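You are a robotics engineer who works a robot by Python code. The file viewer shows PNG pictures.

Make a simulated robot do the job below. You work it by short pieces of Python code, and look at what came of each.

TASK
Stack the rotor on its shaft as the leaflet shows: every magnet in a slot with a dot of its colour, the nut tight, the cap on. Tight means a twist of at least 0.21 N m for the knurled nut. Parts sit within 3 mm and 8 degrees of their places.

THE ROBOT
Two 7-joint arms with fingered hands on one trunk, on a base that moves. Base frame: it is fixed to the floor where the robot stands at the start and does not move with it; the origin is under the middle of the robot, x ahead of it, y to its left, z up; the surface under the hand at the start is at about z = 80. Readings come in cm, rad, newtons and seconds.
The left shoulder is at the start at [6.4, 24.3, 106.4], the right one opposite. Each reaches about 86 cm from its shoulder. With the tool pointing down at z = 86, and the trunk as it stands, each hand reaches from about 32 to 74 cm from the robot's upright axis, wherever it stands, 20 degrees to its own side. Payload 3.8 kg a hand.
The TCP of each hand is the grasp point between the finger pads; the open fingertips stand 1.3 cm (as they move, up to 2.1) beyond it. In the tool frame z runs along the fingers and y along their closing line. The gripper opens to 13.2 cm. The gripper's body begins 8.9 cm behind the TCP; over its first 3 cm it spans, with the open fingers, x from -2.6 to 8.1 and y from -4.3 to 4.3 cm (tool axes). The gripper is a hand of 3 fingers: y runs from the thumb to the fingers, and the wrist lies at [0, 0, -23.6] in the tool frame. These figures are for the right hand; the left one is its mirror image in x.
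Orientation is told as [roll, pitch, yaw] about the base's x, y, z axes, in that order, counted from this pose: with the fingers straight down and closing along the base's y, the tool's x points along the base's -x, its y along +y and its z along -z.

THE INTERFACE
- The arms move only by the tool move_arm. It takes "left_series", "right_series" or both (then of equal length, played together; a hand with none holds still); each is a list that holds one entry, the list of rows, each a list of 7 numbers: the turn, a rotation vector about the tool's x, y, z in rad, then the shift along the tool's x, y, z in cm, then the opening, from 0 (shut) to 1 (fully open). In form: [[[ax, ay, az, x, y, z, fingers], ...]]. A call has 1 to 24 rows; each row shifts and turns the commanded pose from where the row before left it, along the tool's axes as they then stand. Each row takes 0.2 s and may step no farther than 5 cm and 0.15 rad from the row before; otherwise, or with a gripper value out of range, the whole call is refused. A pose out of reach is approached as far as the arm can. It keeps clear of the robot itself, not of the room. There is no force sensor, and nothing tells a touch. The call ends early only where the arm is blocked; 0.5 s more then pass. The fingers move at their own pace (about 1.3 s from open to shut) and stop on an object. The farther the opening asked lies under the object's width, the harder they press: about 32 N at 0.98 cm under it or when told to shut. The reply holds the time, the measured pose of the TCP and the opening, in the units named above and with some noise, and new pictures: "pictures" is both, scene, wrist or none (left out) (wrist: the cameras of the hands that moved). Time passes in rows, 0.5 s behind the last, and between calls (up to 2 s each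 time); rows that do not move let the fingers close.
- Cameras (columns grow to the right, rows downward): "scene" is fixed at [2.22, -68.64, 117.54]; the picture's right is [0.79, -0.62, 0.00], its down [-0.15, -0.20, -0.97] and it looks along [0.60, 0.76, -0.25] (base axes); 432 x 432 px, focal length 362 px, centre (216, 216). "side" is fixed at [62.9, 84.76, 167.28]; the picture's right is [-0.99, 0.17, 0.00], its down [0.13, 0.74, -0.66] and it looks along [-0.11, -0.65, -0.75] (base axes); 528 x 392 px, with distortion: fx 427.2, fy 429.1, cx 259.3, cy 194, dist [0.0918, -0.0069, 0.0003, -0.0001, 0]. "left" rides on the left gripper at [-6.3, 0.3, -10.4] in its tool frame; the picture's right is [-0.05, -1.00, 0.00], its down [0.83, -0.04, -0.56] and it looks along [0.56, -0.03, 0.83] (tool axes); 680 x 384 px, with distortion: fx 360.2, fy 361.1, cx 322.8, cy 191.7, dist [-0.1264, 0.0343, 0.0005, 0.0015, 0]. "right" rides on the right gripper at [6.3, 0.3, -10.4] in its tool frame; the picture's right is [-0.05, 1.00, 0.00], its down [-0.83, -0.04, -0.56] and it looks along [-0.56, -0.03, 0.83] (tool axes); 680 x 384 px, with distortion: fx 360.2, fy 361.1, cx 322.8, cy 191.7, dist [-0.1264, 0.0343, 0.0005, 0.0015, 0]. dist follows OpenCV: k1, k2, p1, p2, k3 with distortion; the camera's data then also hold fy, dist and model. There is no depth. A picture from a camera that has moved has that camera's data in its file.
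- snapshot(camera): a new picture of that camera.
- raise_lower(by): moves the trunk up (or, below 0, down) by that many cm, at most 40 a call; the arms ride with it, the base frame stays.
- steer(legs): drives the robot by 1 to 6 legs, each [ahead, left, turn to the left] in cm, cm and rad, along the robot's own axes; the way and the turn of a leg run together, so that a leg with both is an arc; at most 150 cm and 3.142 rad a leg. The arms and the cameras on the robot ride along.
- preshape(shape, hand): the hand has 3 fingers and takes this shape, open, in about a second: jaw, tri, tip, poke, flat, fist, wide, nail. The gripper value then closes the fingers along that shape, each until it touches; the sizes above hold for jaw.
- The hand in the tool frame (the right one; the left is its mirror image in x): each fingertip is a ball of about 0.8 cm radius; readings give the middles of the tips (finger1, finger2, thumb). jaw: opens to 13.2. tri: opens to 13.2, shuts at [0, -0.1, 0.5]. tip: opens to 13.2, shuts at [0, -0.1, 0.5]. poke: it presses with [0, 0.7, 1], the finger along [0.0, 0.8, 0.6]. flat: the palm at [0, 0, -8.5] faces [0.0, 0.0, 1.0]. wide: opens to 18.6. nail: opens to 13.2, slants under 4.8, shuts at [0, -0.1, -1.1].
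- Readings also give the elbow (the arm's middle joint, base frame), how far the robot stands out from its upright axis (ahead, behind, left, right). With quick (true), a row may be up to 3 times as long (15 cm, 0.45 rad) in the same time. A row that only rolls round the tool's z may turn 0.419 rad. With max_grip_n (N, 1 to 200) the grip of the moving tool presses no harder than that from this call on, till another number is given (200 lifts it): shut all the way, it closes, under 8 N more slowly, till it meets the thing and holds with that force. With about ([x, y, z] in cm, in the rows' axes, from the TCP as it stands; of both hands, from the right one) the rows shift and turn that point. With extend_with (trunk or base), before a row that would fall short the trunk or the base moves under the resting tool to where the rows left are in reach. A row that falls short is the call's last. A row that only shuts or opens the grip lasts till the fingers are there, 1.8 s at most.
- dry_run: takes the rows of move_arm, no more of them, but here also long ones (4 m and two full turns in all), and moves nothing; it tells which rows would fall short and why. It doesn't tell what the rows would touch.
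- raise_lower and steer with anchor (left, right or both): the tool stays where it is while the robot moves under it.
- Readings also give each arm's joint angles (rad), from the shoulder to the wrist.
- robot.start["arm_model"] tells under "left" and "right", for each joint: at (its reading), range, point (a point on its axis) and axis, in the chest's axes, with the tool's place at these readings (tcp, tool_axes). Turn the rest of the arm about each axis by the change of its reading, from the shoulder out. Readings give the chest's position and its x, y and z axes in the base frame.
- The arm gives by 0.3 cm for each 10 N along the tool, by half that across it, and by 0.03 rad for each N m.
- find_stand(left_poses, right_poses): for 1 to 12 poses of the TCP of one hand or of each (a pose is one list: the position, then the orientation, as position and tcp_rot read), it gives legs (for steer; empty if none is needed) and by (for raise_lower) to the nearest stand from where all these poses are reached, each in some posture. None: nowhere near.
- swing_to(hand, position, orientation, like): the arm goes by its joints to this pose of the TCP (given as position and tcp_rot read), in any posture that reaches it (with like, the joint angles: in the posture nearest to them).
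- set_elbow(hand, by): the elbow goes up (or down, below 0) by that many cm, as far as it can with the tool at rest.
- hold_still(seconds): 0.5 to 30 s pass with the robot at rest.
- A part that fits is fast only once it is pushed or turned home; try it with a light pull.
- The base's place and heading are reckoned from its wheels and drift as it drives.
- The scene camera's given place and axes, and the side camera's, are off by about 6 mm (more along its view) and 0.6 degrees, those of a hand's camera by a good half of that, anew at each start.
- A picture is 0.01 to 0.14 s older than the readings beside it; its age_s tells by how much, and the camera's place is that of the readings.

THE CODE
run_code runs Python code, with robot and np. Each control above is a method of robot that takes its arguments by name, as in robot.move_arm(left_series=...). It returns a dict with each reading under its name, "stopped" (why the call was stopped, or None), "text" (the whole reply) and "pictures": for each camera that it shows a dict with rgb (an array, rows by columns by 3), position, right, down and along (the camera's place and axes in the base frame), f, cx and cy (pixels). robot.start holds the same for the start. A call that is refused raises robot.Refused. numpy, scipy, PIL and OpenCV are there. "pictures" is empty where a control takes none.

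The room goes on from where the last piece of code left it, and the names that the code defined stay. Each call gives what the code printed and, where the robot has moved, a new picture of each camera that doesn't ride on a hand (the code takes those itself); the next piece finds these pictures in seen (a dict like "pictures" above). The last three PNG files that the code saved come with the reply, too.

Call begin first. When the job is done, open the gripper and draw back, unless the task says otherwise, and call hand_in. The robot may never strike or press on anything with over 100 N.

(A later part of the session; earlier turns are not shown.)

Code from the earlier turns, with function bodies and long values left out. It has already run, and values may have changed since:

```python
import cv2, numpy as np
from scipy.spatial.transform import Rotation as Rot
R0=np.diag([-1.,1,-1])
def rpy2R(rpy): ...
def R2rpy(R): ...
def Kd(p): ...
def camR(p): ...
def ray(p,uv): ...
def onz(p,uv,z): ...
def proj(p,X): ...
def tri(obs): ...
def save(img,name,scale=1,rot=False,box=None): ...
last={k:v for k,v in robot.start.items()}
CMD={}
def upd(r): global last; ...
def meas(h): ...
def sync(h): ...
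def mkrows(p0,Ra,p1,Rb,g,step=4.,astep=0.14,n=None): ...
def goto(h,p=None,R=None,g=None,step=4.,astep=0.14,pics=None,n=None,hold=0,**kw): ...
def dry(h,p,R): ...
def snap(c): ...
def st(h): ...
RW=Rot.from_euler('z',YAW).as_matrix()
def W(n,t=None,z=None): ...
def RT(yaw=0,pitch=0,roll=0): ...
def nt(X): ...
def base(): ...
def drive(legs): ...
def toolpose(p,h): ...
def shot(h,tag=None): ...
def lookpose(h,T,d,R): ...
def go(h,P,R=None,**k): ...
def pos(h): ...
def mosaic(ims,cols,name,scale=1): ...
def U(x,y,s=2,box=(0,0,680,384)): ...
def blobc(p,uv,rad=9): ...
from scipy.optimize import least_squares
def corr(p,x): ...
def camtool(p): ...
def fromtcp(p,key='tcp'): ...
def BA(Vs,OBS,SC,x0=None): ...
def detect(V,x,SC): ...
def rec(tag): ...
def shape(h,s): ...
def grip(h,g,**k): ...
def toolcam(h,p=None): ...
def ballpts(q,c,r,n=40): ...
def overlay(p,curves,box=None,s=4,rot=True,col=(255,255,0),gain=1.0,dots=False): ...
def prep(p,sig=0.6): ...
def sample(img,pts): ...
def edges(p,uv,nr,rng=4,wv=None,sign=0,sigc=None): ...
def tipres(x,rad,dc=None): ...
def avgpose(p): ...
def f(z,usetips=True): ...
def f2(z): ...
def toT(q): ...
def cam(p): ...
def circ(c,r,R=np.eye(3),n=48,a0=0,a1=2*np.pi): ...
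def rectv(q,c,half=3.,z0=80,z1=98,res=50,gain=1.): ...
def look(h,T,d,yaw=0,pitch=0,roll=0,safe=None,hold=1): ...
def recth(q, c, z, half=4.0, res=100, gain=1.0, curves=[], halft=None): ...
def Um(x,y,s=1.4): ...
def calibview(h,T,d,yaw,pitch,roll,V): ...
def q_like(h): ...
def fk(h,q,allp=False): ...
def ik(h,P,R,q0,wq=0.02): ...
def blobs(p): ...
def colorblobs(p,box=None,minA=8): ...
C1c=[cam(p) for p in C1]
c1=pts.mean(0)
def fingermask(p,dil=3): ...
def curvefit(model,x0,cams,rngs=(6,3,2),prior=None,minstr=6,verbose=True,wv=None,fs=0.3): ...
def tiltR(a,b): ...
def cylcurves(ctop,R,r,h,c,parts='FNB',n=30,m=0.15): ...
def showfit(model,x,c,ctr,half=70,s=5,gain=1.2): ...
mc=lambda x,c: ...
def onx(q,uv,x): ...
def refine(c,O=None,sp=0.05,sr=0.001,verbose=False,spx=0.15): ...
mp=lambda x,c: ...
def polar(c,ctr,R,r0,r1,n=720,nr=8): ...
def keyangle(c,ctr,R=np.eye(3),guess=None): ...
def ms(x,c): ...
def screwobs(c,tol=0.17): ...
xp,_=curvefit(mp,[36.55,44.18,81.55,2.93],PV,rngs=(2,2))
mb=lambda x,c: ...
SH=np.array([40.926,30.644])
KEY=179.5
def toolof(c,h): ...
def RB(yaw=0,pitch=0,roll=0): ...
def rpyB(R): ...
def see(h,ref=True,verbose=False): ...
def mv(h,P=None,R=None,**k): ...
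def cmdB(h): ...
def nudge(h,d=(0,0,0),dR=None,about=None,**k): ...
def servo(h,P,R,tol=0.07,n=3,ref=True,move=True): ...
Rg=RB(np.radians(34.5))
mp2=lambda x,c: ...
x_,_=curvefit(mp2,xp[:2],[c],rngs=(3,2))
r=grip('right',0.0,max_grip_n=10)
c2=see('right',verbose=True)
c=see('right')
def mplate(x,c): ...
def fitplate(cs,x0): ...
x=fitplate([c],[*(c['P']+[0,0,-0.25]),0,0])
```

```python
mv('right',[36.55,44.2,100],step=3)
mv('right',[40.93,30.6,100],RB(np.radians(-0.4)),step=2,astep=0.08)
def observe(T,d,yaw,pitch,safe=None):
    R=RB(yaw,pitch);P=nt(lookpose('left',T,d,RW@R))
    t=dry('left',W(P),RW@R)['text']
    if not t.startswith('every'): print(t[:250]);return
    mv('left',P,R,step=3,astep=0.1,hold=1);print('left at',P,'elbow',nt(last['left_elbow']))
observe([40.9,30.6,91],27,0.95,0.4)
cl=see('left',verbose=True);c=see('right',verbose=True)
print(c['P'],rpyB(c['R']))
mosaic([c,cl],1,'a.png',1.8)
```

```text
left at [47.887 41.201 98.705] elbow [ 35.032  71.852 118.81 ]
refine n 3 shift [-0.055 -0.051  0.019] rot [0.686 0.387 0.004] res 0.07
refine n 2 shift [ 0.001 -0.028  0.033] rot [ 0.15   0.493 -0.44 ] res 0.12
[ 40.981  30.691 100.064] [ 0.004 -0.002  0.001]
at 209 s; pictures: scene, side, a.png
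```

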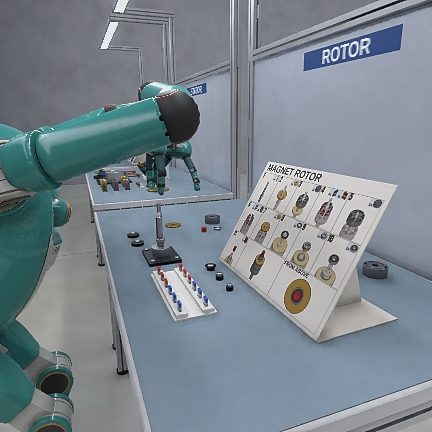

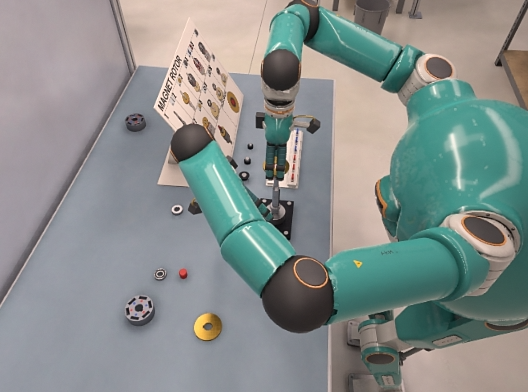

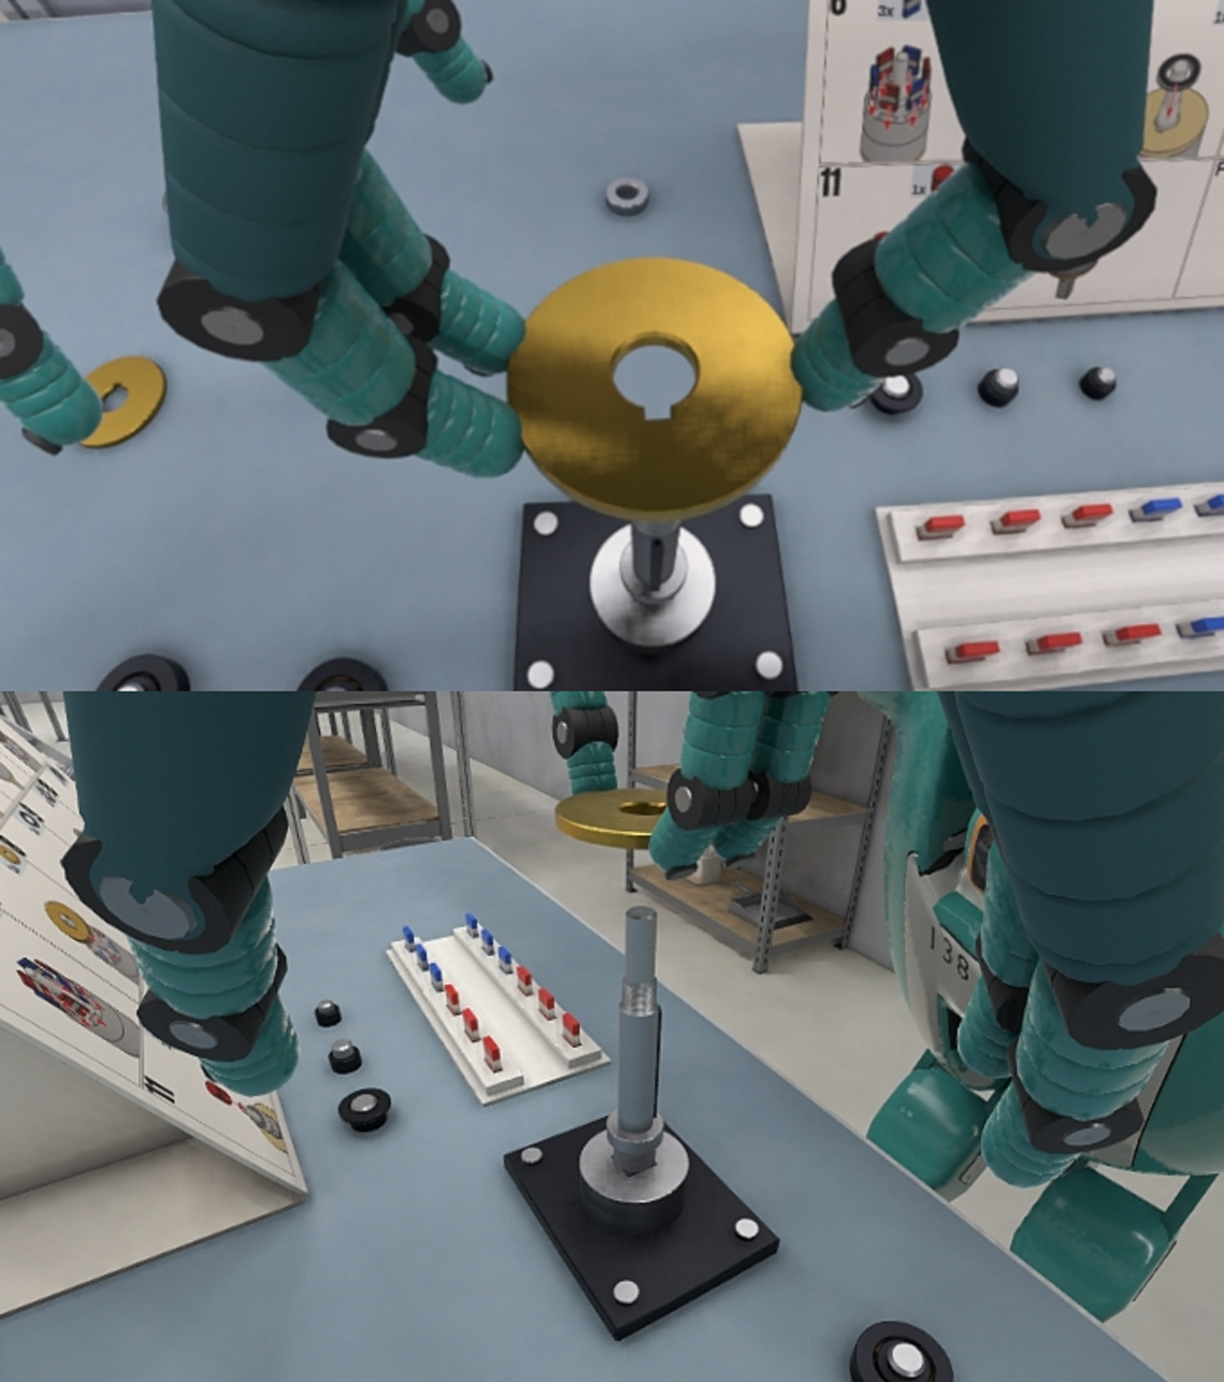

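```python
def platestate(useleft=True,show=None):
    c=see('right');cs=[c]
    x=curvefit(mplate,[*(c['P']+c['R']@PREL),0,0],cs,rngs=(4,2,2),prior=lambda x:np.r_[x[3:5]/0.2],verbose=False)[0]
    ka=keyangle(c,x[:3],tiltR(*x[3:5]),np.radians(180))
    print('TCP',c['P'],'plate off',x[:2]-SH,'top z %.2f'%x[2],'tilt',x[3:5],'key %.1f'%ka[0],'rel',c['R'].T@(x[:3]-c['P']))
    if show:
        cl=see('left')
        mosaic([showfit(mplate,x,c,x[:3],half=110,s=4),showfit(mplate,x,cl,x[:3],half=110,s=4)],2,show)
    return x,ka[0],c
PREL=np.array([0,0.07,0.2])
x,ka,c=platestate()
nudge('right',[*(SH-x[:2]),97.2-x[2]],step=1,hold=1)
x,ka,c=platestate()
nudge('right',[*(SH-x[:2]),95.0-x[2]],step=0.5,hold=1)
x,ka,c=platestate(show='a.png')
```

```text
TCP [ 40.981  30.691 100.062] plate off [0.075 0.136] top z 99.92 tilt [0.003 0.012] key 154.5 rel [-0.02   0.089  0.141]
TCP [40.864 30.401 97.391] plate off [-0.018 -0.149] top z 97.22 tilt [0.002 0.008] key 189.7 rel [-0.044  0.094  0.176]
TCP [40.977 30.614 95.203] plate off [0.097 0.062] top z 95.03 tilt [0.001 0.007] key 181.0 rel [-0.046  0.091  0.178]
at 212 s; pictures: scene, side, a.png
```

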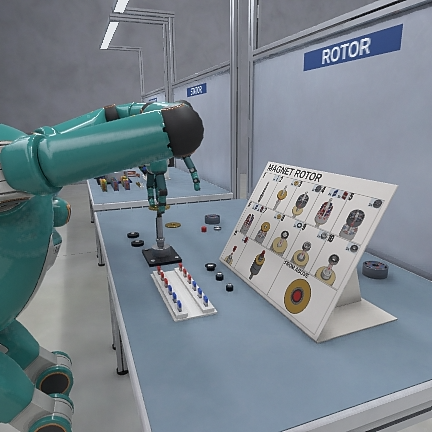

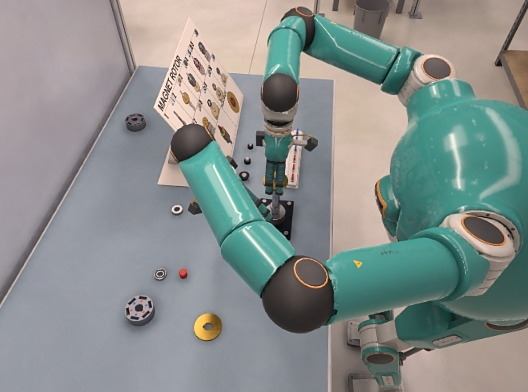

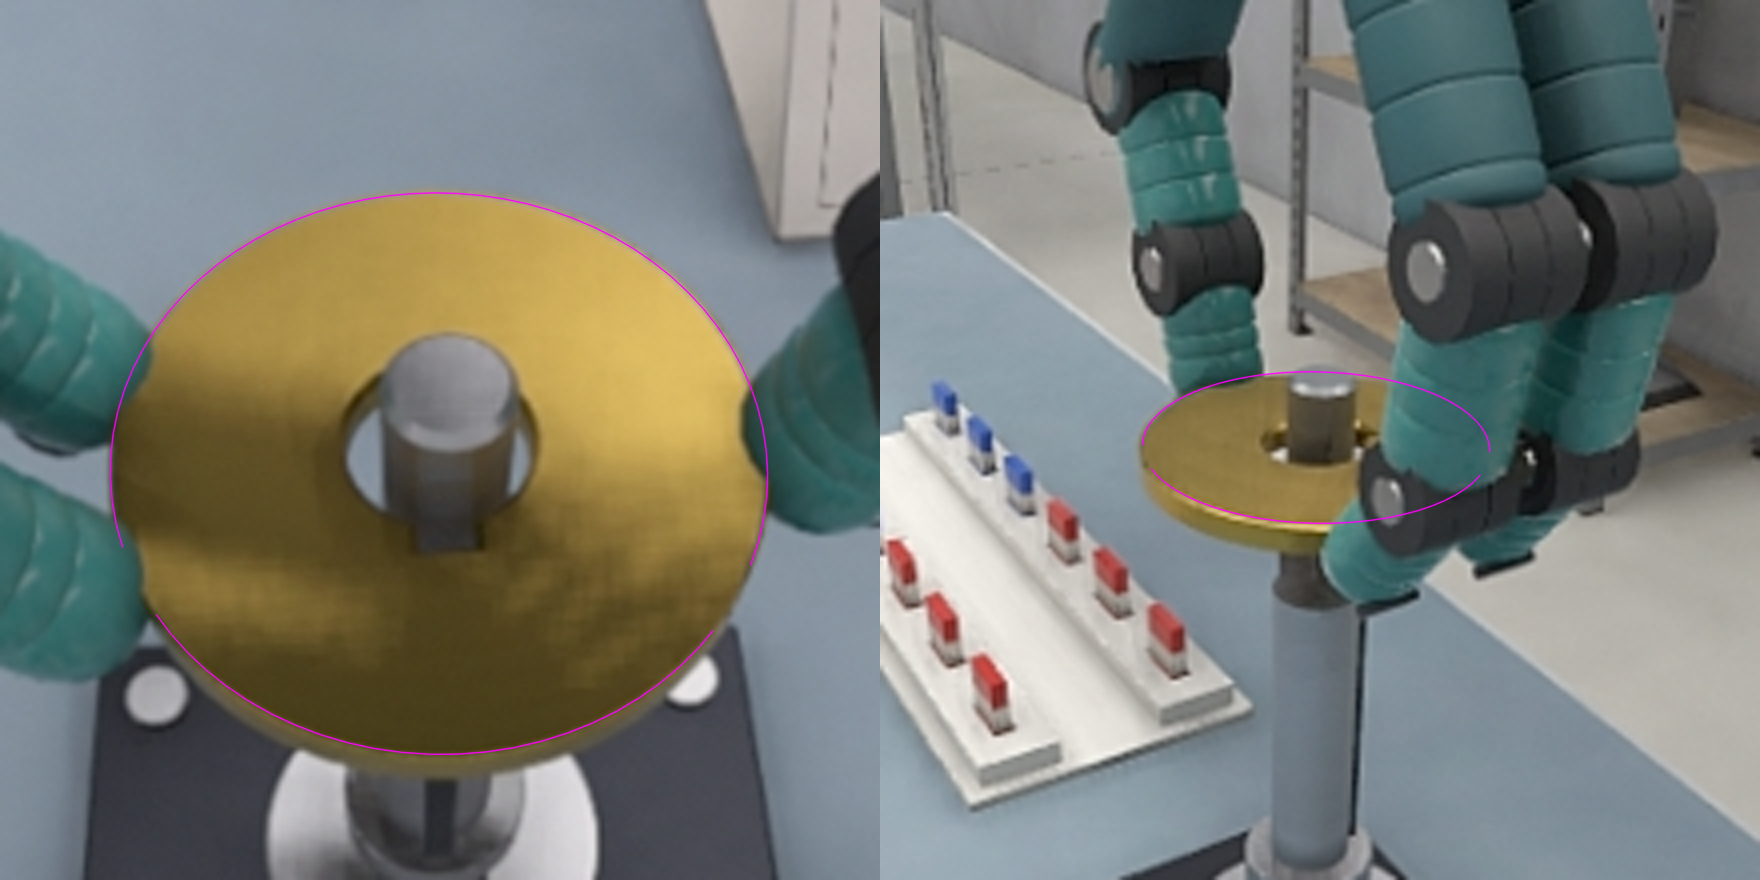

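```python
for z in (94.4,93.9,93.3,92.8):
    nudge('right',[*(0.7*(SH-x[:2])),z-x[2]],step=0.3,hold=2)
    x,ka,c=platestate()
x,ka,c=platestate(show='a.png')
```

```text
TCP [40.885 30.611 94.581] plate off [0.009 0.06 ] top z 94.39 tilt [0.001 0.006] key 180.3 rel [-0.05   0.092  0.187]
TCP [40.885 30.607 94.127] plate off [0.012 0.061] top z 93.94 tilt [0.002 0.006] key 180.6 rel [-0.053  0.098  0.189]
TCP [40.881 30.538 93.463] plate off [ 0.017 -0.012] top z 93.26 tilt [0.001 0.004] key 195.9 rel [-0.062  0.093  0.206]
TCP [40.875 30.524 93.054] plate off [-0.037 -0.043] top z 92.92 tilt [0.012 0.012] key 183.7 rel [-0.014  0.077  0.132]
TCP [40.875 30.524 93.054] plate off [-0.035 -0.043] top z 92.92 tilt [0.013 0.012] key 183.7 rel [-0.015  0.077  0.135]
at 216 s; pictures: scene, side, a.png
```

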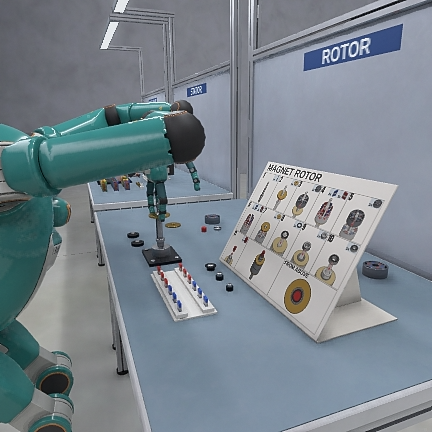

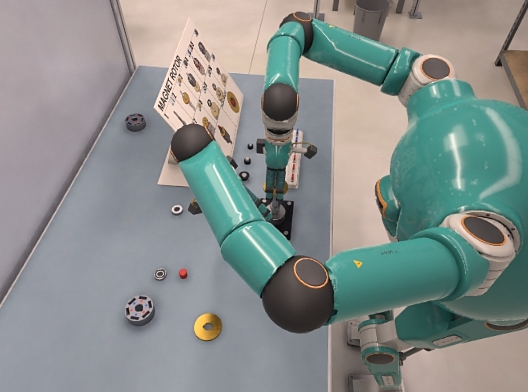

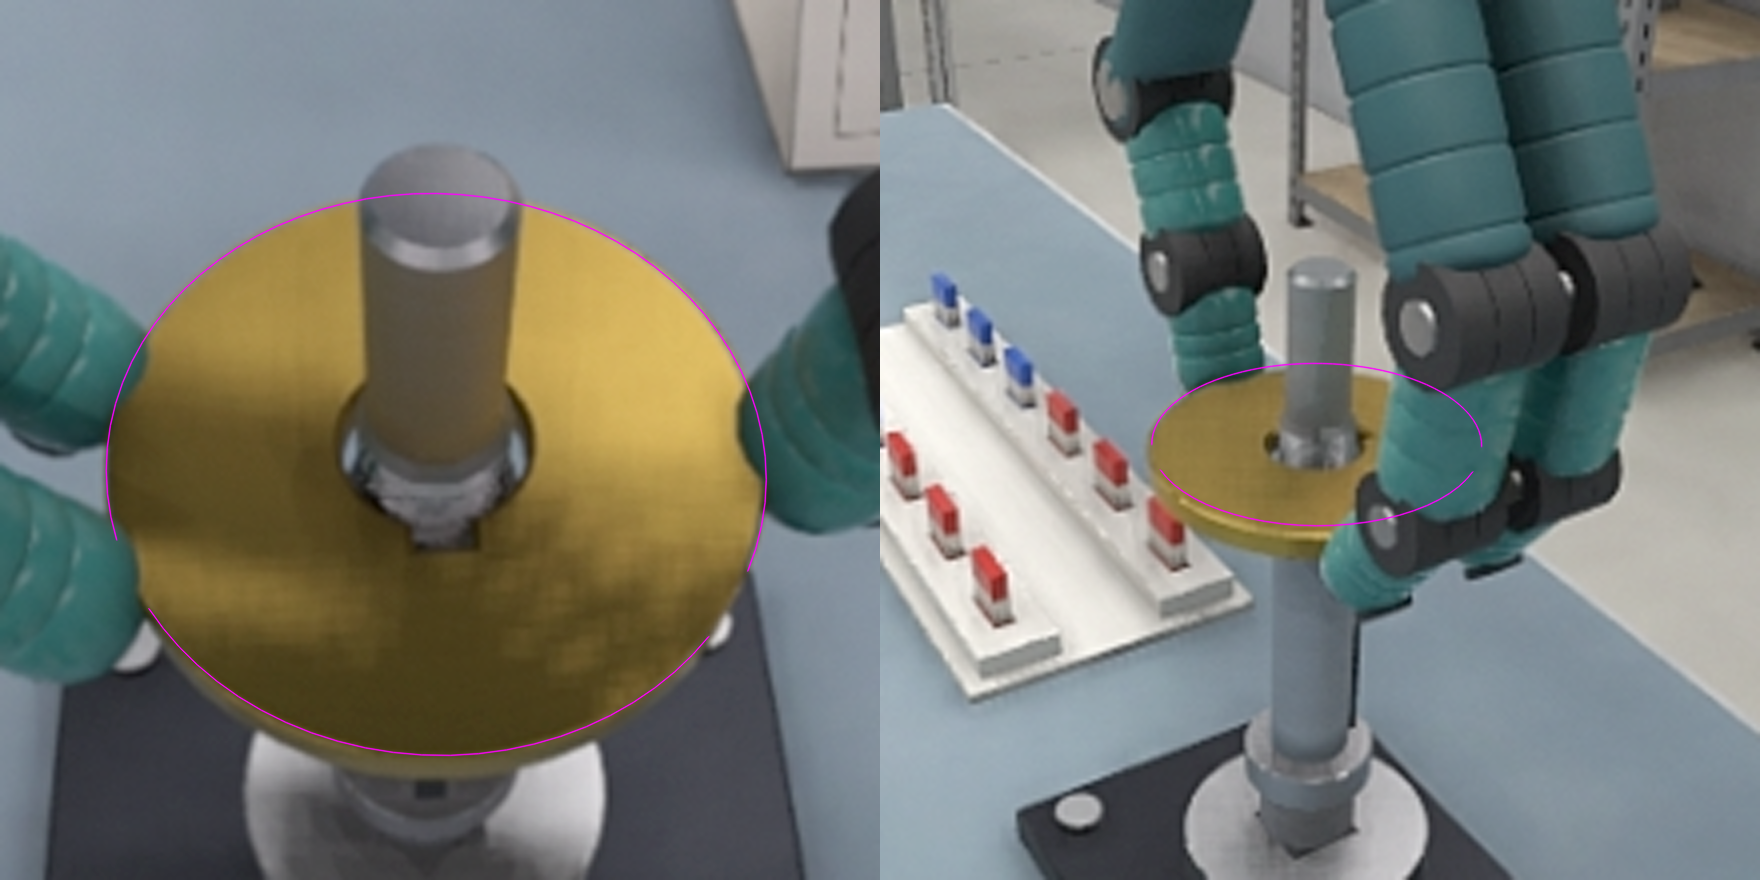

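```python
for k in range(5):
    nudge('right',[0.01 if k==0 else 0,0.02 if k==0 else 0,-0.4],step=0.2,hold=1)
    x,ka,c=platestate()
    rel=c['R'].T@(x[:3]-c['P'])
    if rel[2]<0.0 or np.abs(x[3:5]).max()>0.05: print('contact?');break
print('cmd',cmdB('right')[0])
x,ka,c=platestate(show='a.png')
```

```text
TCP [40.875 30.534 92.539] plate off [-0.013 -0.019] top z 92.38 tilt [0.002 0.013] key 193.8 rel [-0.038  0.091  0.163]
TCP [40.911 30.509 92.216] plate off [ 0.043 -0.04 ] top z 92.02 tilt [0.001 0.008] key 180.7 rel [-0.058  0.094  0.196]
TCP [40.928 30.571 91.792] plate off [0.053 0.022] top z 91.61 tilt [0.001 0.011] key 180.7 rel [-0.05   0.095  0.178]
TCP [40.933 30.549 91.349] plate off [0.075 0.002] top z 91.14 tilt [0.    0.007] key 180.2 rel [-0.068  0.096  0.207]
TCP [40.932 30.566 91.036] plate off [ 0.08  -0.007] top z 90.84 tilt [0.004 0.008] key 179.4 rel [-0.074  0.071  0.2  ]
cmd [40.789 30.513 90.849]
TCP [40.932 30.566 91.035] plate off [ 0.079 -0.005] top z 90.84 tilt [0.005 0.008] key 179.5 rel [-0.072  0.072  0.197]
at 219 s; pictures: scene, side, a.png
```

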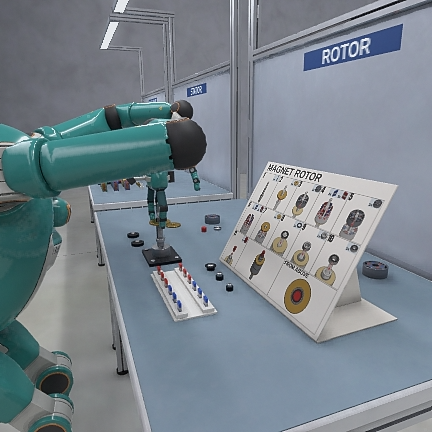

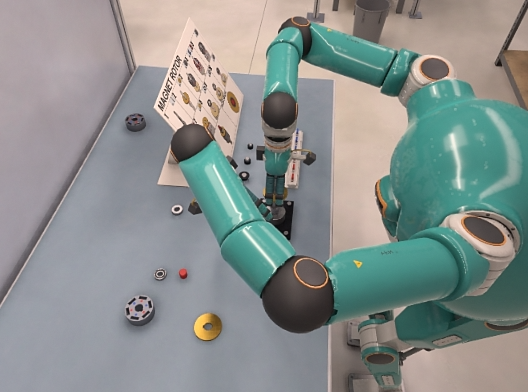

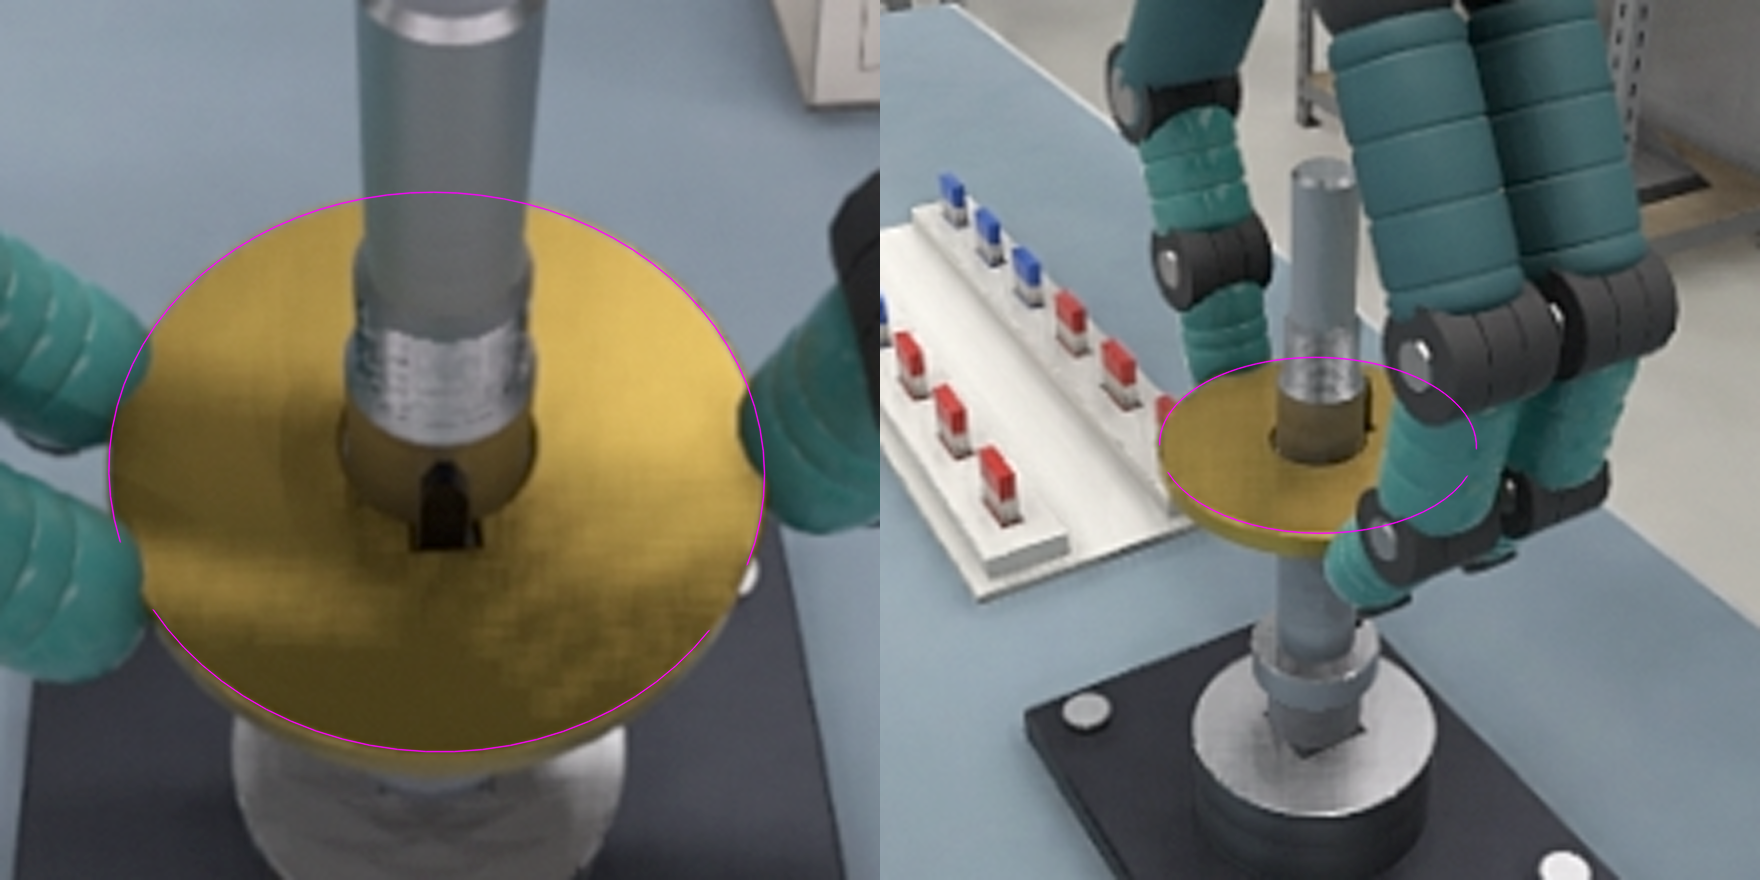

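```python
nudge('right',[-0.04,0,-1.3],step=0.3,hold=1);x,ka,c=platestate()
nudge('right',[0,0,-1.2],step=0.3,hold=1);x,ka,c=platestate()
cl=see('left');save(cl,'a.png',2,rot=True)
```

```text
TCP [40.799 30.611 89.706] plate off [-0.085  0.016] top z 89.57 tilt [0.014 0.015] key 180.1 rel [-0.042  0.049  0.14 ]
TCP [40.862 30.572 88.497] plate off [-0.056 -0.001] top z 88.32 tilt [ 0.003 -0.014] key 182.8 rel [-0.008  0.071  0.18 ]
at 222 s; pictures: scene, side, a.png
```

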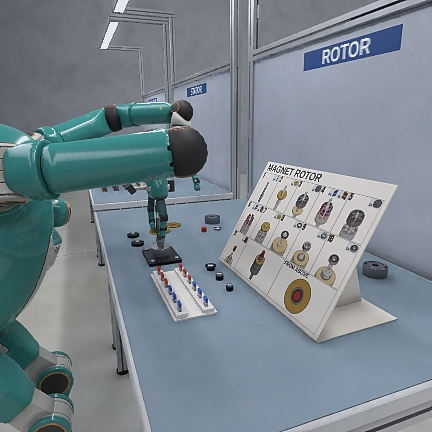

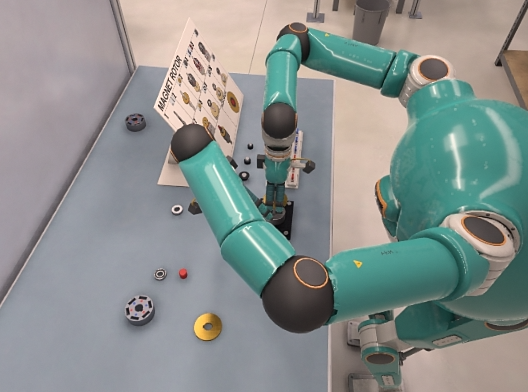

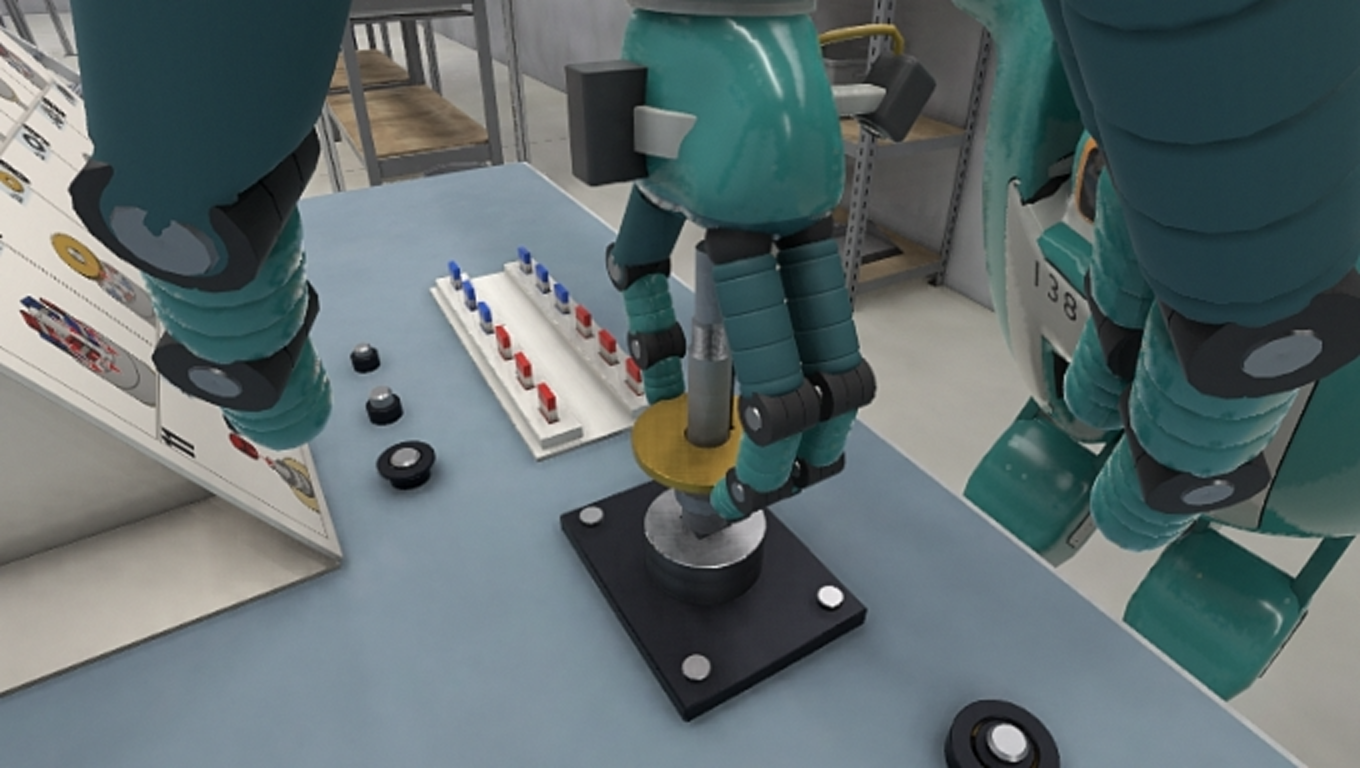

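```python
nudge('right',[0.02,0,-0.55],step=0.3,hold=1);x,ka,c=platestate()
grip('right',0.6)
c=see('right',verbose=True);cl=see('left',verbose=True)
mv('right',[*cmdB('right')[0][:2],100],step=2,hold=1)
c2=see('right',verbose=True);cl=see('left')
x=fitplate([c2,cl],[*SH,86.3,0,0])
mosaic([showfit(mplate,x,c2,x[:3],half=110,s=4),showfit(mplate,x,cl,x[:3],half=110,s=4)],2,'a.png')
```

```text
TCP [40.882 30.593 87.949] plate off [-0.025  0.023] top z 87.76 tilt [ 0.001 -0.018] key 181.5 rel [-0.018  0.074  0.192]
refine n 3 shift [ 0.071 -0.008  0.08 ] rot [ 0.099  0.296 -0.096] res 0.13
refine n 3 shift [-0.073 -0.054  0.015] rot [0.527 0.447 0.071] res 0.17
refine n 2 shift [-0.011  0.004 -0.01 ] rot [-0.174  0.065 -0.419] res 0.09
fit [40.915 30.637 86.381 -0.01   0.003] n 136 mad 0.20
at 226 s; pictures: scene, side, a.png
```

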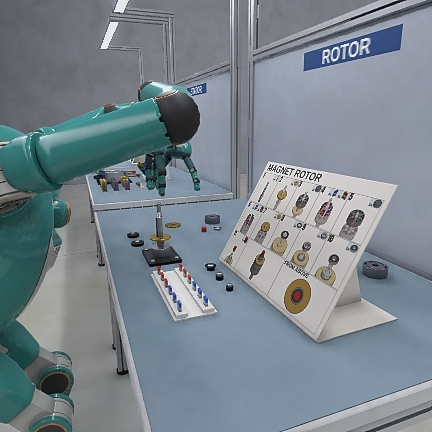

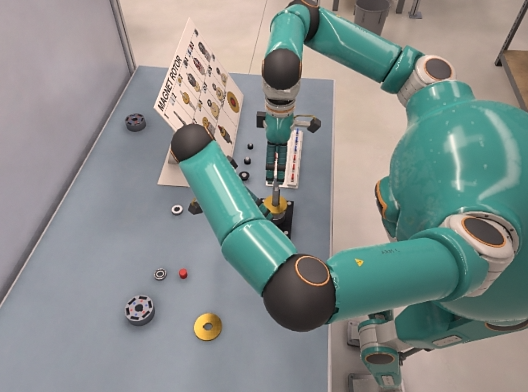

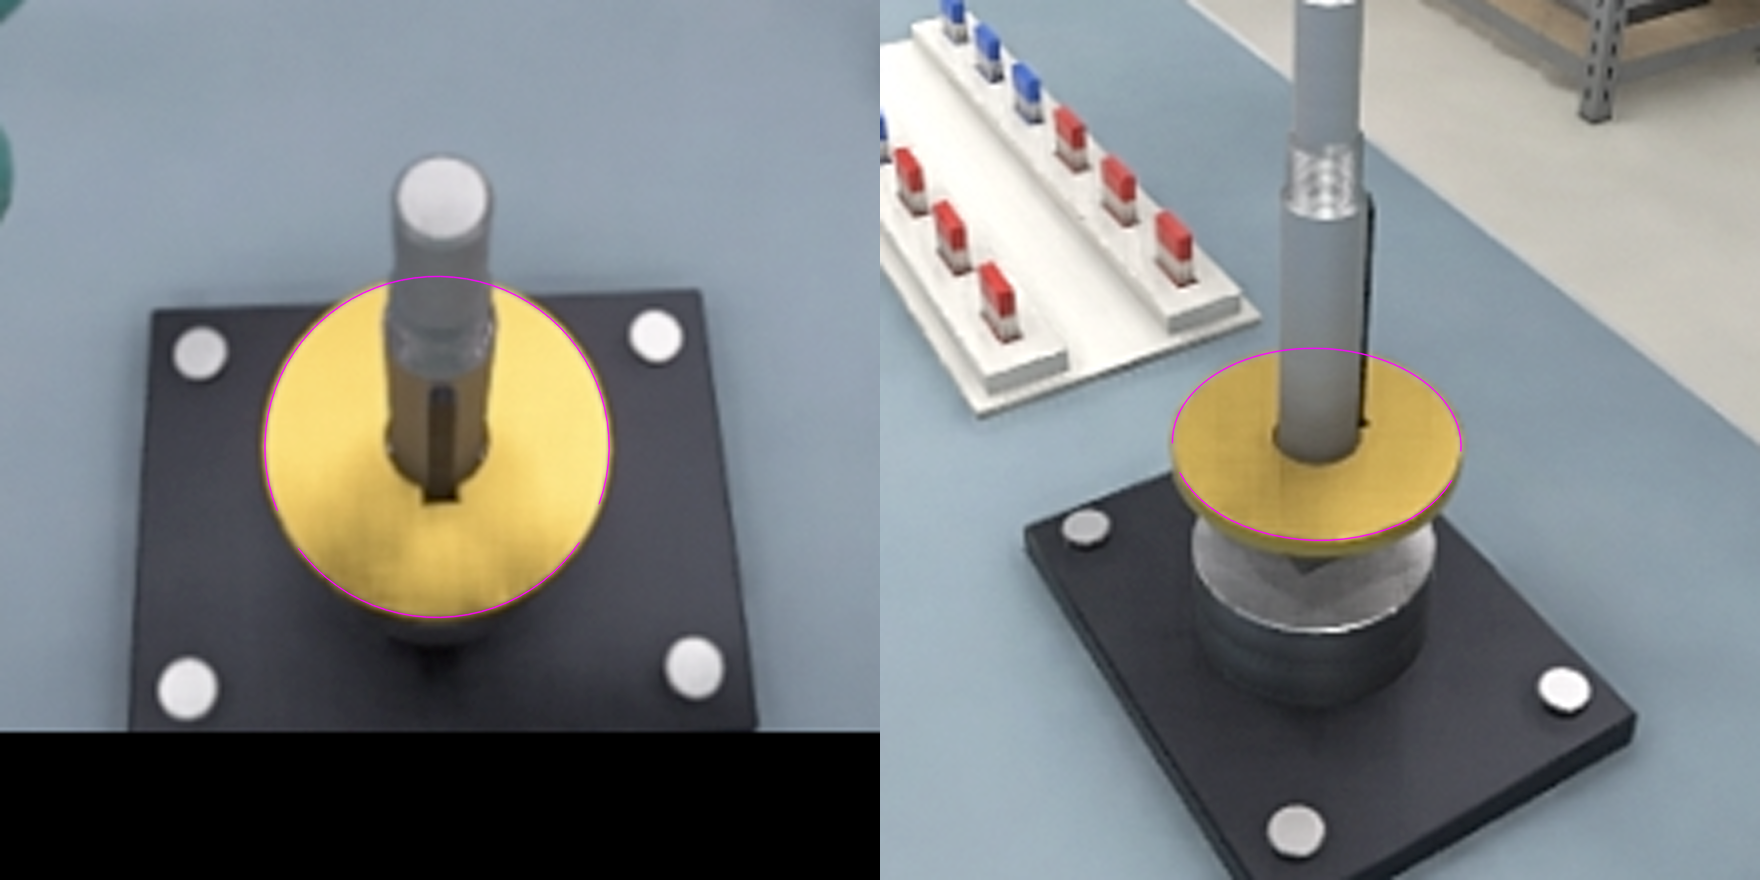

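```python
mv('right',[38,10,102],RB(0))
RD=1.552
def coreR(x): return tiltR(x[3],x[4])@Rot.from_euler('z',x[5]).as_matrix()
def coredots(x):
    a=np.arange(6)*np.pi/3
    return np.array(x[:3])+RD*np.c_[np.cos(a),np.sin(a),0*a]@coreR(x).T
def dotobs(c,x,tol=8,cols='rbrbrb'):
    D=coredots(x);uv=proj(c,D);R=coreR(x)
    box=(*(uv.min(0)-25),*(uv.max(0)+25));B=colorblobs(c,box);O=[]
    for k in range(6):
        cand=[b for b in B if b[0]==cols[k]]
        if not cand: continue
        b=min(cand,key=lambda b:np.linalg.norm(b[1]-uv[k]))
        A=cv2.contourArea(proj(c,circ(D[k],0.272,R,n=32)).astype(np.float32))
        if np.linalg.norm(b[1]-uv[k])<tol and abs(b[2]/A-1)<0.2: O.append((k,b[1]))
    return O
def fitcore(cs,x0,tol=10,pr=None,verbose=True,rim=True,cols='rbrbrb'):
    x=np.array(x0,float);x0=x.copy()
    if pr is None: pr=np.array([1,1,0.5,0.1,0.1,1])
    for it in range(2):
        OO=[dotobs(c,x,tol if it==0 else 3,cols) for c in cs]
        def fd(x):
            D=coredots(x)
            return np.concatenate([proj(c,D[k])-uv for c,O in zip(cs,OO) for k,uv in O]+[np.zeros(0)])
        x=least_squares(lambda x:np.r_[fd(x)/0.12,(x-x0)/pr],x,loss='soft_l1').x
    if rim:
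        x,_=curvefit(mcore,x,cs,rngs=(2,1.5),prior=lambda x:np.r_[fd(x)*2,(x-x0)/pr*0.25],verbose=False)
    if verbose: print('core',x[:3],'tilt',x[3:5],'key %.2f'%np.degrees(x[5]),'dots',[len(O) for O in OO],'res %.2f'%(np.abs(fd(x)).max() if len(fd(x)) else -1))
    return x
def mcore(x,c): return cylcurves(np.array(x[:3]),tiltR(x[3],x[4]),2.92,2.5,c,'FN',n=40)
def mcoreshow(x,c):
    R=coreR(x);out=cylcurves(np.array(x[:3]),tiltR(x[3],x[4]),2.92,2.5,c,'FNB',n=40)+[circ(d,0.272,R,n=16) for d in coredots(x)]
    for k in range(6):
        Rk=R@Rot.from_euler('z',k*np.pi/3).as_matrix()
        out.append(x[:3]+np.array([[RS+a*0.35,b*0.9,0] for a,b in[(1,1),(1,-1),(-1,-1),(-1,1),(1,1)]])@Rk.T)
    return out
RS=2.27
xc1=np.array([*c1,0,0,np.radians(146)])
for c in C1c: print([round(b[2]/cv2.contourArea(proj(c,circ(onz(c,b[1],82.64),0.272,n=32)).astype(np.float32)),2) for b in colorblobs(c)])
Rc=RB(1.9)
mv('left',[52,52,102],RB(1.5));mv('left',[67.1,59.5,97],Rc,g=0.6,max_grip_n=15)
mv('left',[67.1,59.5,88],Rc,hold=1)
c=see('left',ref=False);xc1=fitcore([c],xc1,pr=np.array([1,1,0.05,0.005,0.005,1]))
save(showfit(mcoreshow,xc1,c,xc1[:3],half=130,s=4),'a.png')
```

```text
[np.float64(0.9), np.float64(0.88), np.float64(0.91), np.float64(14.34), np.float64(1.0), np.float64(1.07), np.float64(1.05)]
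[np.float64(0.89), np.float64(0.88), np.float64(0.89), np.float64(1.02), np.float64(1.04), np.float64(1.03)]
[np.float64(0.89), np.float64(0.88), np.float64(0.86), np.float64(0.99), np.float64(1.01), np.float64(1.0)]
core [67.251 59.353 82.54 ] tilt [-0.009 -0.   ] key 145.94 dots [6] res 0.34
at 231 s; pictures: scene, side, a.png
```

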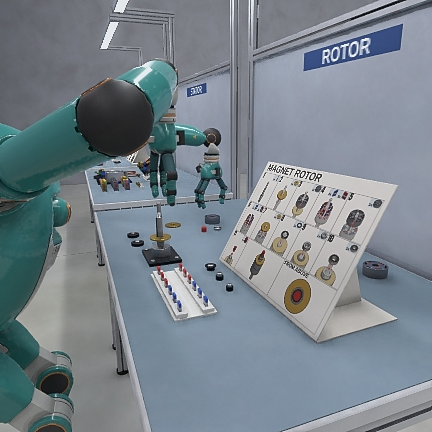

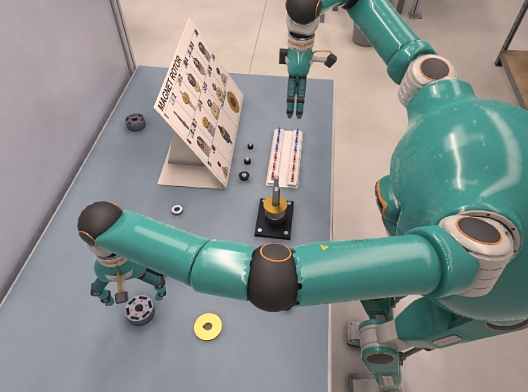

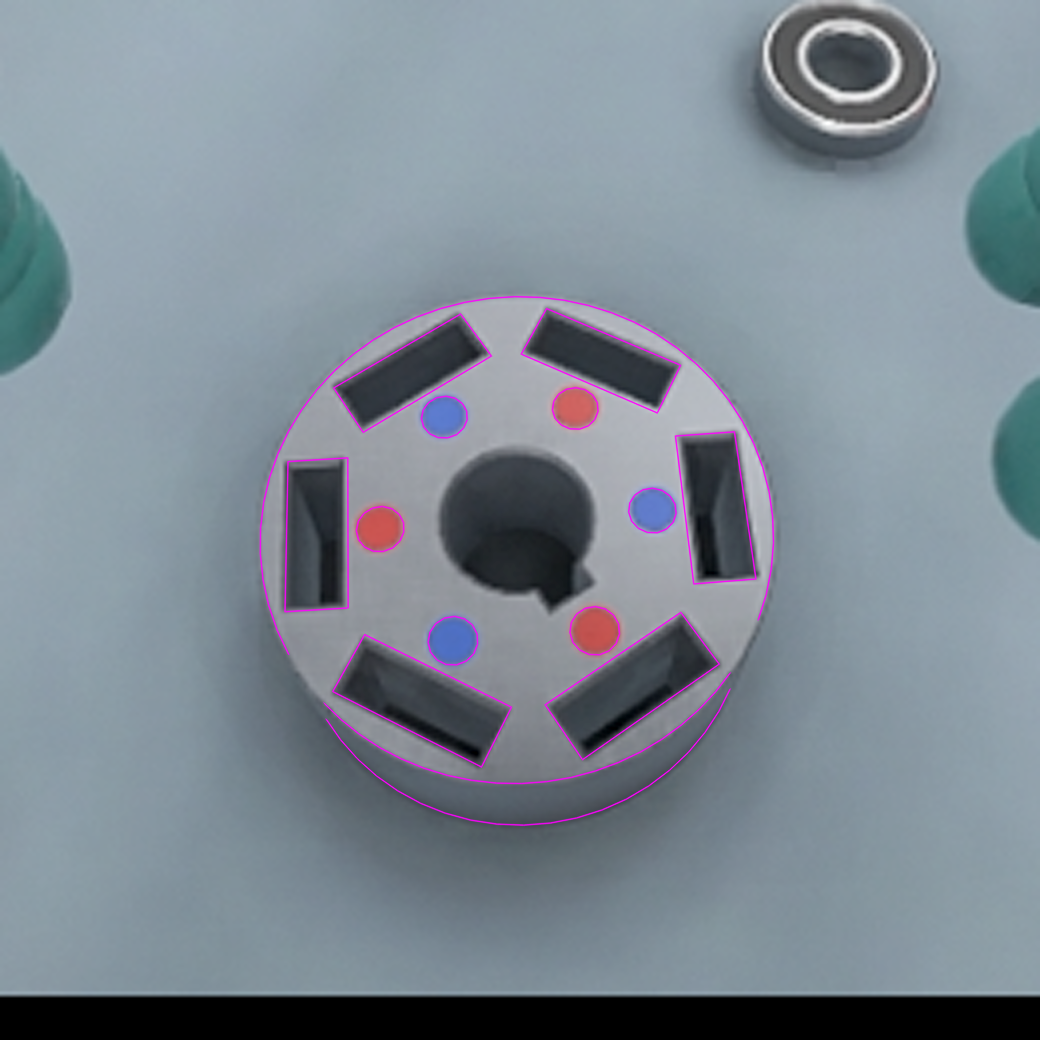

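```python
def dotobs(c,x,tol=8,cols='rbrbrb'):
    D=coredots(x);uv=proj(c,D);R=coreR(x)
    box=(*(uv.min(0)-25),*(uv.max(0)+25));B=colorblobs(c,box);O=[]
    for k in range(6):
        cand=[b for b in B if b[0]==cols[k]]
        if not cand: continue
        b=min(cand,key=lambda b:np.linalg.norm(b[1]-uv[k]))
        A=cv2.contourArea(proj(c,circ(D[k],0.272 if b[0]=='b' else 0.258,R,n=32)).astype(np.float32))
        if np.linalg.norm(b[1]-uv[k])<tol and abs(b[2]/A-1)<0.2: O.append((k,b[1]))
    return O
PRT=np.array([1,1,0.3,0.01,0.01,1])
e=xc1[:3]+[0,0,2.2]-c['P'];nudge('left',e,step=1.5,hold=1)
c=see('left',ref=False);xc1=fitcore([c],xc1,pr=PRT);print(xc1[:3]-c['P'])
e=xc1[:3]+[0,0,-0.45]-c['P'];nudge('left',e,step=1,g=0.54,hold=1)
c=see('left',ref=False);xc1=fitcore([c],xc1,pr=PRT);e=xc1[:3]+[0,0,-0.45]-c['P'];print(e,rpyB(c['R']))
if np.abs(e).max()>0.08:
    nudge('left',e*0.8,hold=1)
    c=see('left',ref=False);xc1=fitcore([c],xc1,pr=PRT);e=xc1[:3]+[0,0,-0.45]-c['P'];print(e)
grip('left',0,max_grip_n=15);print(last['left_width'],last['left_fingertips'])
c=see('left',ref=False);xc1=fitcore([c],xc1);print(c['R'].T@(xc1[:3]-c['P']))
nudge('left',[0,0,1.5],step=0.5);nudge('left',[0,0,3],step=1.5,hold=1)
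c=see('left',ref=False);xc1=fitcore([c],xc1+[0,0,4.5,0,0,0]);print(c['R'].T@(xc1[:3]-c['P']),last['left_width'])
save(showfit(mcoreshow,xc1,c,xc1[:3],half=130,s=4),'a.png')
```

```text
core [67.265 59.371 82.514] tilt [-0.009  0.002] key 146.03 dots [6] res 0.45
[ 0.004 -0.18  -2.16 ]
core [67.268 59.452 82.607] tilt [-0.005  0.001] key 145.99 dots [6] res 0.49
[-0.009  0.076  0.002] [ 1.9   -0.007 -0.   ]
5.22 [[-1.14, 3.39, 0.49], [1.18, 3.4, 0.48], [-0.01, -3.49, 0.42]]
core [67.263 59.467 82.617] tilt [-0.003  0.002] key 145.92 dots [6] res 0.45
[-0.075  0.021 -0.502]
core [67.237 59.53  87.244] tilt [ 0.001 -0.006] key 145.53 dots [6] res 0.18
[-0.111  0.044 -0.553] 5.13
at 237 s; pictures: scene, side, a.png
```

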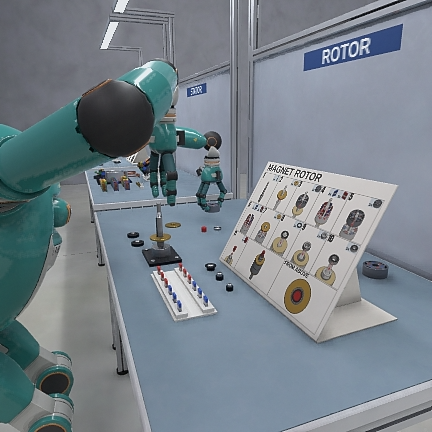

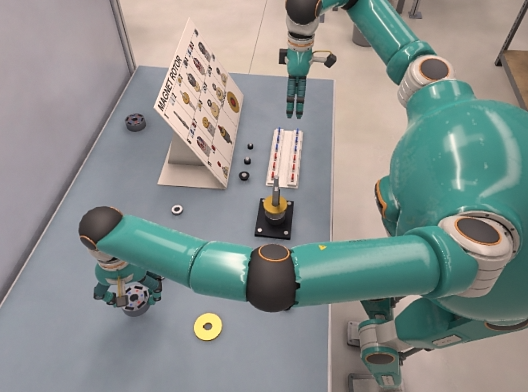

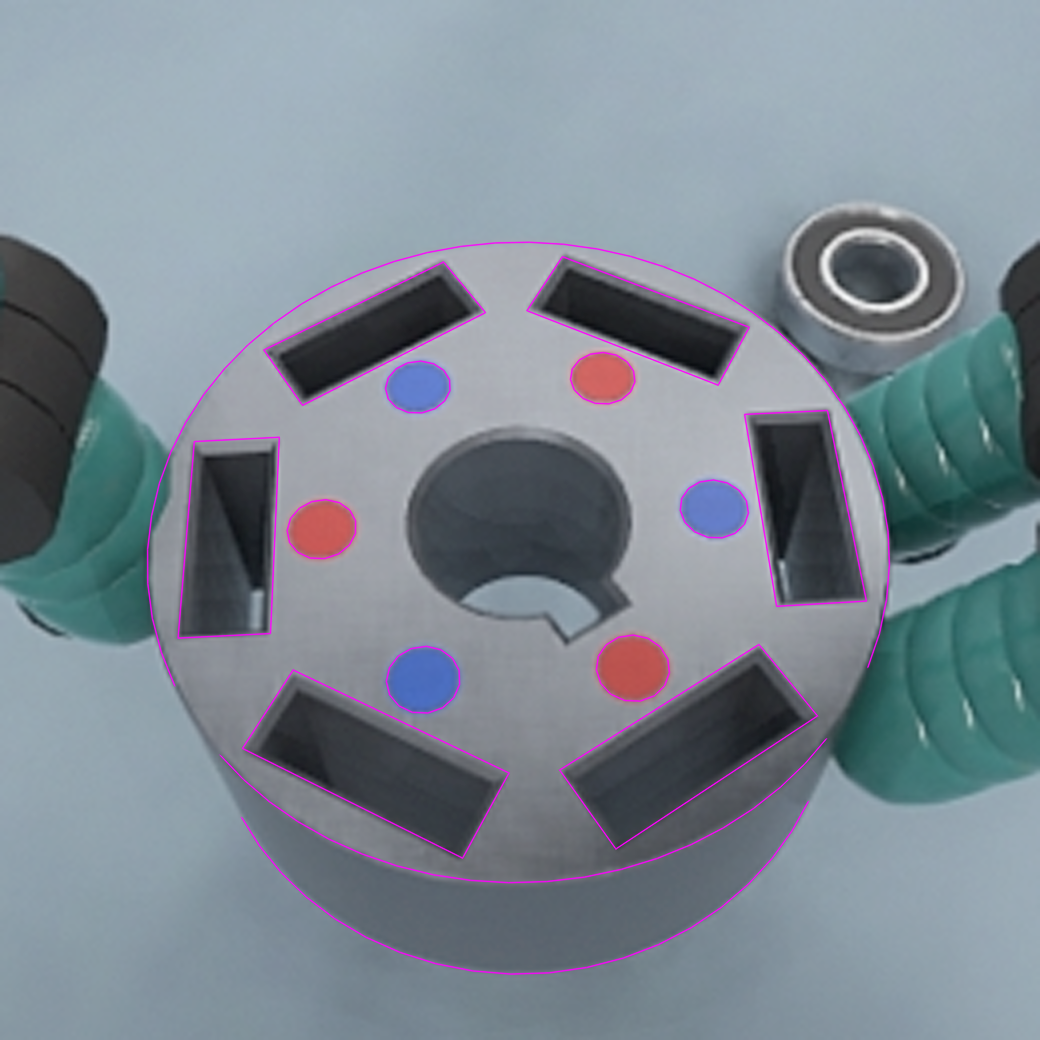

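```python
def x2T(x): return np.array(x[:3]),coreR(x)
def T2x(P,R):
    z=R[:,2];rv=np.cross([0,0,1.],z);s_=np.linalg.norm(rv);rv=rv/s_*np.arcsin(s_) if s_>1e-9 else rv
    Rz=tiltR(rv[0],rv[1]).T@R;return np.r_[P,rv[:2],np.arctan2(Rz[1,0],Rz[0,0])%(2*np.pi)]
def inhand(c,x):
    P,R=x2T(x);return c['R'].T@(P-c['P']),c['R'].T@R
def outhand(c,H): return T2x(c['P']+c['R']@H[0],c['R']@H[1])
def toolfor(H,x):
    P,R=x2T(x);Rt=R@H[1].T;return P-Rt@H[0],Rt
H=inhand(c,xc1)
nudge('left',[0,0,15],step=3)
Pt,Rt=toolfor(H,[*SH,102.5,0,0,np.radians(KEY)]);print(Pt,rpyB(Rt))
print(dry('left',W(Pt),RW@Rt)['text'][:100])
mv('left',Pt,Rt,step=2.5,astep=0.08,hold=1)
def observe(h,T,d,yaw,pitch):
    R=RB(yaw,pitch);P=nt(lookpose(h,T,d,RW@R))
    t=dry(h,W(P),RW@R)['text']
    if not t.startswith('every'): print(t[:250]);return
    mv(h,P,R,step=3,astep=0.1,hold=1);print(h,'at',P,'elbow',nt(last[h+'_elbow']))
observe('right',[40.9,30.6,90],29,1.2,-0.25)
c=see('left',verbose=True);cr=see('right',verbose=True)
mosaic([c,cr],1,'a.png',1.8)
```

```text
DEV [-0.074 -0.202 -0.353] 0.007141917932180002 504, -1.007, 2.169, 2.058, -1.798, -0.337]
right_elbow: [20.84, -22.96, 117.91]
left joints allow a turn about the tool's z of: [3.491, -2.443]
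trunk travel left (down, up): [-37.5, 10.7]
robot x, y, heading: [8.79, 31.1, -0.287]
stands out: [74.5, 28.0, 37.7, 55.3]
chest position: [13.13, 30.46, 107.38]
chest axes: [[0.8563, -0.2512, -0.4513], [0.2814, 0.9596, -0.0003], [0.4332, -0.1267, 0.8924]]
[ 41.035  30.612 101.946] [ 2.493 -0.008  0.007]
every row is in reach
left fingertips at the last pose, as now bent (base frame): [[44.6, 16.7, 101.
right at [ 35.729  18.792 100.85 ] elbow [ 28.262 -14.829 116.06 ]
refine n 2 shift [ 0.016 -0.074 -0.027] rot [ 0.583  0.756 -0.151] res 0.08
refine n 3 shift [-0.01  -0.006  0.016] rot [ 0.005 -0.149 -0.089] res 0.08
at 245 s; pictures: scene, side, a.png
```

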